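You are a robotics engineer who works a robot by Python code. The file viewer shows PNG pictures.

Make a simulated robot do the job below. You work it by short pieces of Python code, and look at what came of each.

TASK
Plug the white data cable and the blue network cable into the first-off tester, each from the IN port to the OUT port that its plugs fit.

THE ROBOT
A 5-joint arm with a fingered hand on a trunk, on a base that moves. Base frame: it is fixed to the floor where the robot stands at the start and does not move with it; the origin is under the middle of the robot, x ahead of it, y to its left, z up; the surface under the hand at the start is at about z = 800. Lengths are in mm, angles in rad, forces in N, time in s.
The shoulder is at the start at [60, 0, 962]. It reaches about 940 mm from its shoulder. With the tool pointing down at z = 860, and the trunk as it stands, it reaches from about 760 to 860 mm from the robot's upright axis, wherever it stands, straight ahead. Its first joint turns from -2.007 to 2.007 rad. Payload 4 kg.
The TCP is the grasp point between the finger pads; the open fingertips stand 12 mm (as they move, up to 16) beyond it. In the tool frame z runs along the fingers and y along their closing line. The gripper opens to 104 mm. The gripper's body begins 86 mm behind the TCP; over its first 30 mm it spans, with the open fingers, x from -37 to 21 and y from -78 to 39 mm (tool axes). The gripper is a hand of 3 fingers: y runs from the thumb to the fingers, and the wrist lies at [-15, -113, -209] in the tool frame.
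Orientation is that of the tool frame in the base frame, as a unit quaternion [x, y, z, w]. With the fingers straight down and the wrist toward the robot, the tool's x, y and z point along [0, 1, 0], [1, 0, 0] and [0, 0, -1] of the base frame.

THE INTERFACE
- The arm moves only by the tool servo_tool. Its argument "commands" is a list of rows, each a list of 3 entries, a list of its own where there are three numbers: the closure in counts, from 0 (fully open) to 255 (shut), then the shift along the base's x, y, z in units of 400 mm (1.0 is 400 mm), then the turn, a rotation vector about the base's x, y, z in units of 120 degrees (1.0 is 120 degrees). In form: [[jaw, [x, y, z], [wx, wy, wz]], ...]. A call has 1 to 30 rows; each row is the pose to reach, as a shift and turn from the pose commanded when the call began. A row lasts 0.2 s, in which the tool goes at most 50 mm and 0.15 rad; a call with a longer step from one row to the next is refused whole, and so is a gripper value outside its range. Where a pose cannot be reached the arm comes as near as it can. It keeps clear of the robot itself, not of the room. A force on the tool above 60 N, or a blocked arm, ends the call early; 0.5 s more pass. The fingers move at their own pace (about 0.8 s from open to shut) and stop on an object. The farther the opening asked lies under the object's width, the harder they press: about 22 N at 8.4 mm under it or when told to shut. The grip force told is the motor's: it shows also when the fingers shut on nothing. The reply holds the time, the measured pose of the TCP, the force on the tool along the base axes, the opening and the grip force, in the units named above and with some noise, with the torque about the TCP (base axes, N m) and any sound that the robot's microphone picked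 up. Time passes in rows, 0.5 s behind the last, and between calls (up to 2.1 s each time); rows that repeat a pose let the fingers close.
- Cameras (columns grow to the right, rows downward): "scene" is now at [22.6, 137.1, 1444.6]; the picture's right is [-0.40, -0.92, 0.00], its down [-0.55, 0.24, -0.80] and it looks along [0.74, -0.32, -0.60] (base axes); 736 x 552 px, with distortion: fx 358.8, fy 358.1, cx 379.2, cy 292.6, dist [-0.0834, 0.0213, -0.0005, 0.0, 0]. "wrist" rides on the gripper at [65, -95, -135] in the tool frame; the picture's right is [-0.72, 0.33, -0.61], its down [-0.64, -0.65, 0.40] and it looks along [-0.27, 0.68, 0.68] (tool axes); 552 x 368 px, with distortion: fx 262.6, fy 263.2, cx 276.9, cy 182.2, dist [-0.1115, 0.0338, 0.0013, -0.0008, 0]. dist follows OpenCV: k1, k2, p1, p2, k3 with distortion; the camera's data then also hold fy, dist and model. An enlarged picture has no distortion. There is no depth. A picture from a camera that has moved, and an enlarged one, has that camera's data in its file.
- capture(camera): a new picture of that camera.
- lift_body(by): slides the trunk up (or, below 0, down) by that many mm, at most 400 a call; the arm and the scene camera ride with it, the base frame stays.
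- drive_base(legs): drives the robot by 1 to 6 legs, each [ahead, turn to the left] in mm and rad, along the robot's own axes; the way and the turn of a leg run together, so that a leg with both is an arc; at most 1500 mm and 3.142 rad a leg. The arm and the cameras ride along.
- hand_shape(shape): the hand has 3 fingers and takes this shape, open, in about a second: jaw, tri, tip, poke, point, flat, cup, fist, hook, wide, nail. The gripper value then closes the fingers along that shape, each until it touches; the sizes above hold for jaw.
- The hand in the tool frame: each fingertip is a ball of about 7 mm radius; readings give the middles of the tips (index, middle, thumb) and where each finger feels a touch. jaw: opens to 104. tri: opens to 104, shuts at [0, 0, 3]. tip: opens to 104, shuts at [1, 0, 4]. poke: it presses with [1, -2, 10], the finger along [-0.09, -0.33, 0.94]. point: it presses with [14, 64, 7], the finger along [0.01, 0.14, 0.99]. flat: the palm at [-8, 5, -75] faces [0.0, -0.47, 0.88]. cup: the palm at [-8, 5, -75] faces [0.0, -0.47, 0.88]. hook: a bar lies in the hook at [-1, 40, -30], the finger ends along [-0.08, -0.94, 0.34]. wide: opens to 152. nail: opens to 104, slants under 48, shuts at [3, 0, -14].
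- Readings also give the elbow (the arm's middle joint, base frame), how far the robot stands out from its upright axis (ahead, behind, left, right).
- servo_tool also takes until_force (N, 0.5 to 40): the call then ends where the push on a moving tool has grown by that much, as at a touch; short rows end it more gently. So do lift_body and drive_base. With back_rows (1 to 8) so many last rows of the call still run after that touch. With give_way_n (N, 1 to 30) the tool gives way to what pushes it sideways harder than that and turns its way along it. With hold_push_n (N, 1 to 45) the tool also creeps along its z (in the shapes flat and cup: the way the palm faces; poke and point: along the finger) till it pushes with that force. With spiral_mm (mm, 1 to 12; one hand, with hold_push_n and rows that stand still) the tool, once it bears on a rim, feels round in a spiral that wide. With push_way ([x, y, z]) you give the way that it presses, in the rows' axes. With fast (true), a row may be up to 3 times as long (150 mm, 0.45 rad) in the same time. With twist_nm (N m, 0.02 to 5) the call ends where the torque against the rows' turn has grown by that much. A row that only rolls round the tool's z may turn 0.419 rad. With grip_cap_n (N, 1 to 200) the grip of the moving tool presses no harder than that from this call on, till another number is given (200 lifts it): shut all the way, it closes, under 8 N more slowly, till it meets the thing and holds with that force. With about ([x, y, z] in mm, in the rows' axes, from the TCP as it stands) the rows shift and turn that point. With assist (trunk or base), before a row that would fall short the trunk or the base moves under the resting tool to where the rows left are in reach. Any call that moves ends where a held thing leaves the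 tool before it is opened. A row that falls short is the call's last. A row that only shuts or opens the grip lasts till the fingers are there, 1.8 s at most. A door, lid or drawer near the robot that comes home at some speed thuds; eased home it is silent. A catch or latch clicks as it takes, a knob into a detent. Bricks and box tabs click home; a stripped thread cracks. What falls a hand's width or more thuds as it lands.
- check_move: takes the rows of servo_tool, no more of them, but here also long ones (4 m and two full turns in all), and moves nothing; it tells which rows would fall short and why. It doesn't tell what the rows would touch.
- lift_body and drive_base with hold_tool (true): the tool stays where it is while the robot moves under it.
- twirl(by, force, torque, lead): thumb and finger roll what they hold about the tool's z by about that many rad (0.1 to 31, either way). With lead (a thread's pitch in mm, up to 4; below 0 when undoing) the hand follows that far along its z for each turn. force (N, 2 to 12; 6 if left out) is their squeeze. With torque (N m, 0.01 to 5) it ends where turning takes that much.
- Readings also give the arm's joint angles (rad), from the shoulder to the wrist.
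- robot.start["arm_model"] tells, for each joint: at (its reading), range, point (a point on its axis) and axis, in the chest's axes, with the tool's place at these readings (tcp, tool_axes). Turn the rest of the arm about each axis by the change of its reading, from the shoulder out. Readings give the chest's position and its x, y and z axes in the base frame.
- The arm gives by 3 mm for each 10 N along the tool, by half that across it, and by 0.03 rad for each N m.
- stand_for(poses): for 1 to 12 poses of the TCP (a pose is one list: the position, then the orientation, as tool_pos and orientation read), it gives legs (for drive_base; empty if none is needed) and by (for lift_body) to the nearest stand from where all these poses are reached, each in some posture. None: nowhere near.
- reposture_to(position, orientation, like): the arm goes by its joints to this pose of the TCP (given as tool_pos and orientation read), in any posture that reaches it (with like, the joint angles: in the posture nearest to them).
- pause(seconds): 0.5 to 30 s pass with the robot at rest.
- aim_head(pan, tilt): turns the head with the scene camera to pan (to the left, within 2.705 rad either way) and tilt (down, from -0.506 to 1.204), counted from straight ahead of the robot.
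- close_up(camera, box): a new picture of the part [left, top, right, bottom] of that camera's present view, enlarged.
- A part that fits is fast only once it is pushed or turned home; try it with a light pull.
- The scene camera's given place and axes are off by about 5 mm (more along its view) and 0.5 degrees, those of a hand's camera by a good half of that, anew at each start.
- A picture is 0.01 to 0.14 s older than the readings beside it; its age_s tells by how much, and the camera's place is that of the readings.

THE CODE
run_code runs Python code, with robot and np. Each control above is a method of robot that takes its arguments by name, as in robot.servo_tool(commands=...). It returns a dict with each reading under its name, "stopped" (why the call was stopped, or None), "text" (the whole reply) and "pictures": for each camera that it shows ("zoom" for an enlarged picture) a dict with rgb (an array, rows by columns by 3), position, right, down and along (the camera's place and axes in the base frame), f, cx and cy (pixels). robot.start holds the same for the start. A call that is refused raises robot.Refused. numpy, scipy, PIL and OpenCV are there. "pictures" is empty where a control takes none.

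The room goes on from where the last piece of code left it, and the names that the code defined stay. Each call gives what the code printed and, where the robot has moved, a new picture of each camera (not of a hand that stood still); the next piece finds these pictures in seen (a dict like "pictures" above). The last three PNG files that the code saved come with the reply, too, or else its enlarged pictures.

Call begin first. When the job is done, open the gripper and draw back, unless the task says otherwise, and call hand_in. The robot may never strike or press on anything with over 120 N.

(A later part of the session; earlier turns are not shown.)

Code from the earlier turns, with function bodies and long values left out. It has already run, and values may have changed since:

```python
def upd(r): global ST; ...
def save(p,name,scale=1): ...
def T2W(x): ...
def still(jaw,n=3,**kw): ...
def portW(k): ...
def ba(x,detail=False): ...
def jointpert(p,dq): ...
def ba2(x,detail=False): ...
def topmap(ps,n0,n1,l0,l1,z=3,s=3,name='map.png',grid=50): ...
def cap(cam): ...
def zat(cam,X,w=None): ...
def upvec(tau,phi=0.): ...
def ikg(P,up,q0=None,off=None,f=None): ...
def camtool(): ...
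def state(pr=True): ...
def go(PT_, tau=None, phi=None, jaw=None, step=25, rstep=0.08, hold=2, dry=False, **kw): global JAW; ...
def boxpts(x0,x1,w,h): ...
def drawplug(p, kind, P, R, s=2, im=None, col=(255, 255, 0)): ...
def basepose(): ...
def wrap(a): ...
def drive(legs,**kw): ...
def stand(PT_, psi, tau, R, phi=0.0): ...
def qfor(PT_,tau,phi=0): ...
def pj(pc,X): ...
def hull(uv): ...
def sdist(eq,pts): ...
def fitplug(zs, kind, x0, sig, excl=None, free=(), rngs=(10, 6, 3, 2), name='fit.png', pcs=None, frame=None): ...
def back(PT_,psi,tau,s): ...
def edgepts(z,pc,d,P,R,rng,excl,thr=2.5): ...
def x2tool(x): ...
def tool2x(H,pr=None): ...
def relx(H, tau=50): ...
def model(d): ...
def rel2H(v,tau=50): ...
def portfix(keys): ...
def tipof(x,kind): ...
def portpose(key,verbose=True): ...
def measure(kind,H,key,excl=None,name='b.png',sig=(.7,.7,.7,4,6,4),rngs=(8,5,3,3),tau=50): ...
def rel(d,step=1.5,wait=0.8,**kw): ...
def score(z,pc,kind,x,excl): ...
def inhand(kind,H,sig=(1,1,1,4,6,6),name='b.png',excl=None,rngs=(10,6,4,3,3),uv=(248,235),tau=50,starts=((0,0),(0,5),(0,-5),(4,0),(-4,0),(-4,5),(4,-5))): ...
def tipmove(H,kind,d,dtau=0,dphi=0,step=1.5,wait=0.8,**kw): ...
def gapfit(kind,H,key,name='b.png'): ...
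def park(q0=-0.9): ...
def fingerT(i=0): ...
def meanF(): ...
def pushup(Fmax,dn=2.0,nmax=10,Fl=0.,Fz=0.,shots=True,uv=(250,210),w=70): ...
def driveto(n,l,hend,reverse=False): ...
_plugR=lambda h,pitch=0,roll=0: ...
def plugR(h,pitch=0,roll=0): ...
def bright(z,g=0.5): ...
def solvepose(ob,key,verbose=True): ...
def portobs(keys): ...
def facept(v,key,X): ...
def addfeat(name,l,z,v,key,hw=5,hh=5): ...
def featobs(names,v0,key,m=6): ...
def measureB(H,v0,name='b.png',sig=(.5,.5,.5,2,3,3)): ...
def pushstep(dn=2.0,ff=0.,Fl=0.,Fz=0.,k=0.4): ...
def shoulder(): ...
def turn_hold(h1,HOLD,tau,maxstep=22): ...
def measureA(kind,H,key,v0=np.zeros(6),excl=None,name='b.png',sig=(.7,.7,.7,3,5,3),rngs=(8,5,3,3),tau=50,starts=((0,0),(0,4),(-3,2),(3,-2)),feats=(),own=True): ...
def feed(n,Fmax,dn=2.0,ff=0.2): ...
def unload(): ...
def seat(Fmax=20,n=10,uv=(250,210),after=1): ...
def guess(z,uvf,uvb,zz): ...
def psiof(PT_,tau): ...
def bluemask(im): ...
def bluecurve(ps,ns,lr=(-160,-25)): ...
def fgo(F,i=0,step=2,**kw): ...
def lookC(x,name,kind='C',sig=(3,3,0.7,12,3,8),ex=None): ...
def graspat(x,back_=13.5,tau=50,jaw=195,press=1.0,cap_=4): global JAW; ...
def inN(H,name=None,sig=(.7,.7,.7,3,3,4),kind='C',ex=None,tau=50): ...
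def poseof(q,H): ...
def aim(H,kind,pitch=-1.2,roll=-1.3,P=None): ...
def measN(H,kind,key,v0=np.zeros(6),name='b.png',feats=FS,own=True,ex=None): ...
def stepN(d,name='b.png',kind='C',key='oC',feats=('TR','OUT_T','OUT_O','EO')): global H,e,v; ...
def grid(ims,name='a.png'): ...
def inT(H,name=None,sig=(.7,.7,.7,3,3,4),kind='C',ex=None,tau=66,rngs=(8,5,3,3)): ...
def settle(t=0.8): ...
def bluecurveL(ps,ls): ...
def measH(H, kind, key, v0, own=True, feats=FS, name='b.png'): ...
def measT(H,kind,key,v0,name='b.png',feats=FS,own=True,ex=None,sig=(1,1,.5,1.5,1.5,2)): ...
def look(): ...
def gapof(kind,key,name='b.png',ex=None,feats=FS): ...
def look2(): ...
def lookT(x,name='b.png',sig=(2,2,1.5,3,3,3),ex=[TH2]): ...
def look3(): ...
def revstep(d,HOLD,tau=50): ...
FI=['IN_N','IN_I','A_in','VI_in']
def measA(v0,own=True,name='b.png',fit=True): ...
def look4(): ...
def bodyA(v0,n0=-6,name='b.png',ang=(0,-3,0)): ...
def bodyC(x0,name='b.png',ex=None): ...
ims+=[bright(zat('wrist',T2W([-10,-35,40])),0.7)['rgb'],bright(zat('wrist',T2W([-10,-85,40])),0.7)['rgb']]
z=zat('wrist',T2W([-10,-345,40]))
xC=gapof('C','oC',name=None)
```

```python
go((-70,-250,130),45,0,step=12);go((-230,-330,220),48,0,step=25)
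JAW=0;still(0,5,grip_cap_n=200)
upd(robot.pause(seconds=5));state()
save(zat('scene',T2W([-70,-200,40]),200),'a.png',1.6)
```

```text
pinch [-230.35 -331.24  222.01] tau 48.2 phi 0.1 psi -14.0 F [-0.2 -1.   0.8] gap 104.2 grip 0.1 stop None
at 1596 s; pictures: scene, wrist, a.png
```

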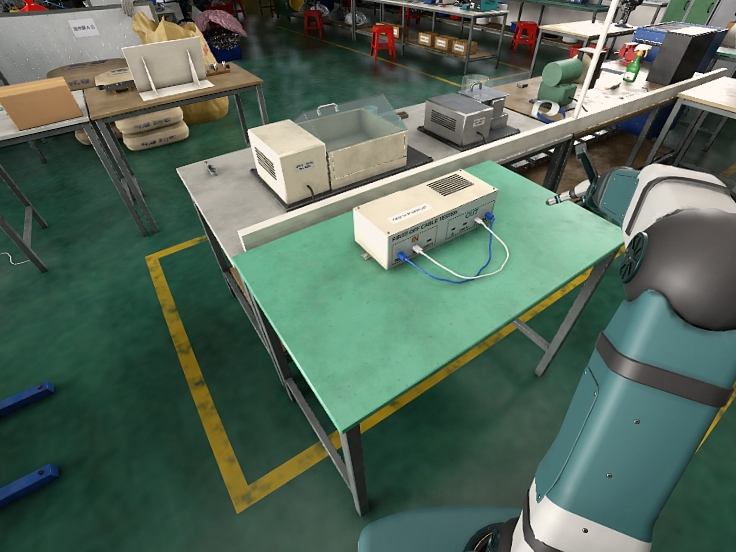

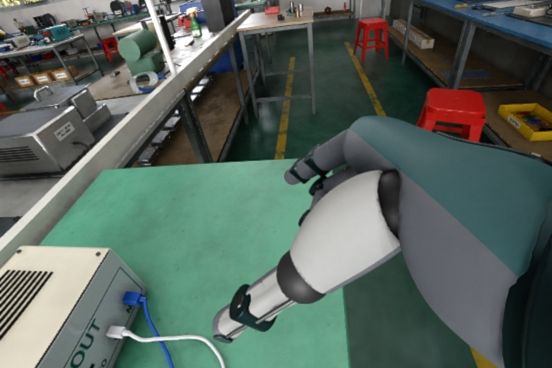

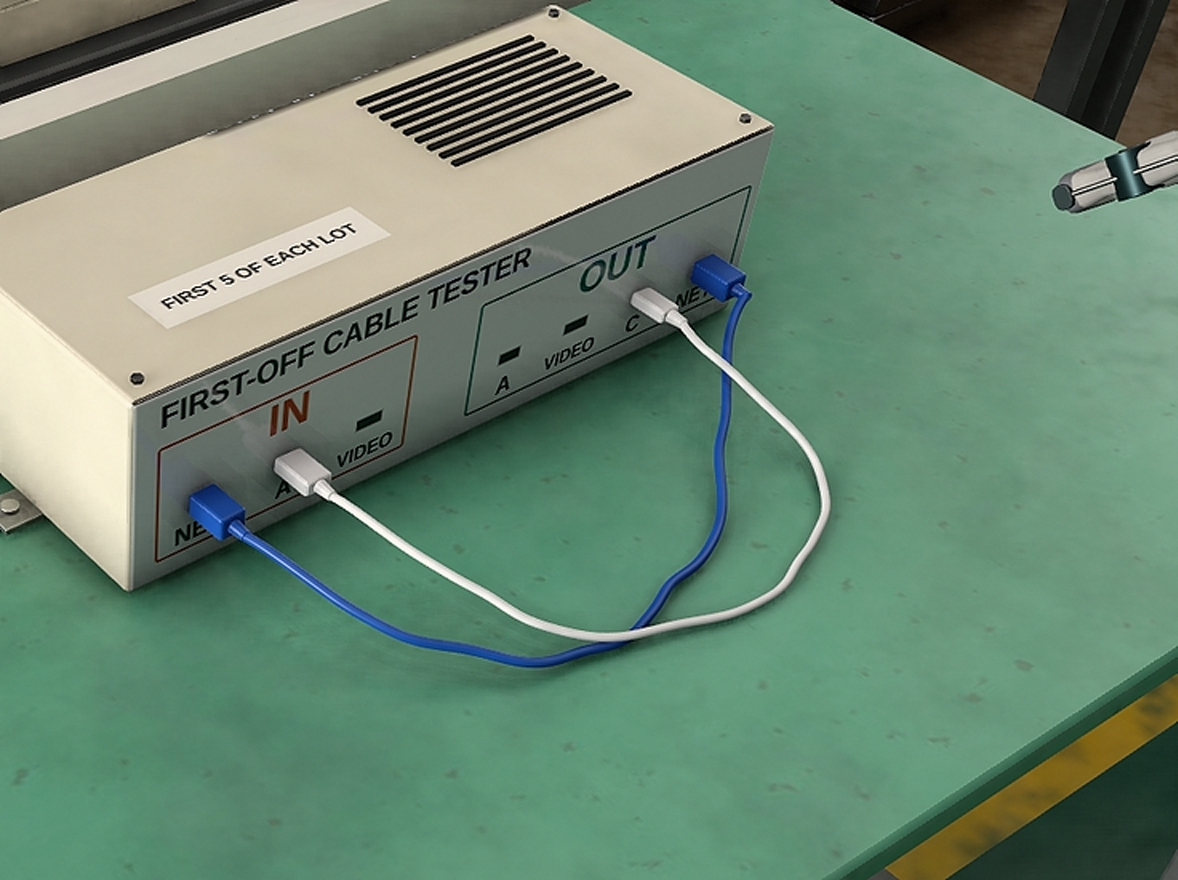

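Request:
hand_in()

```text
Handed in.
```

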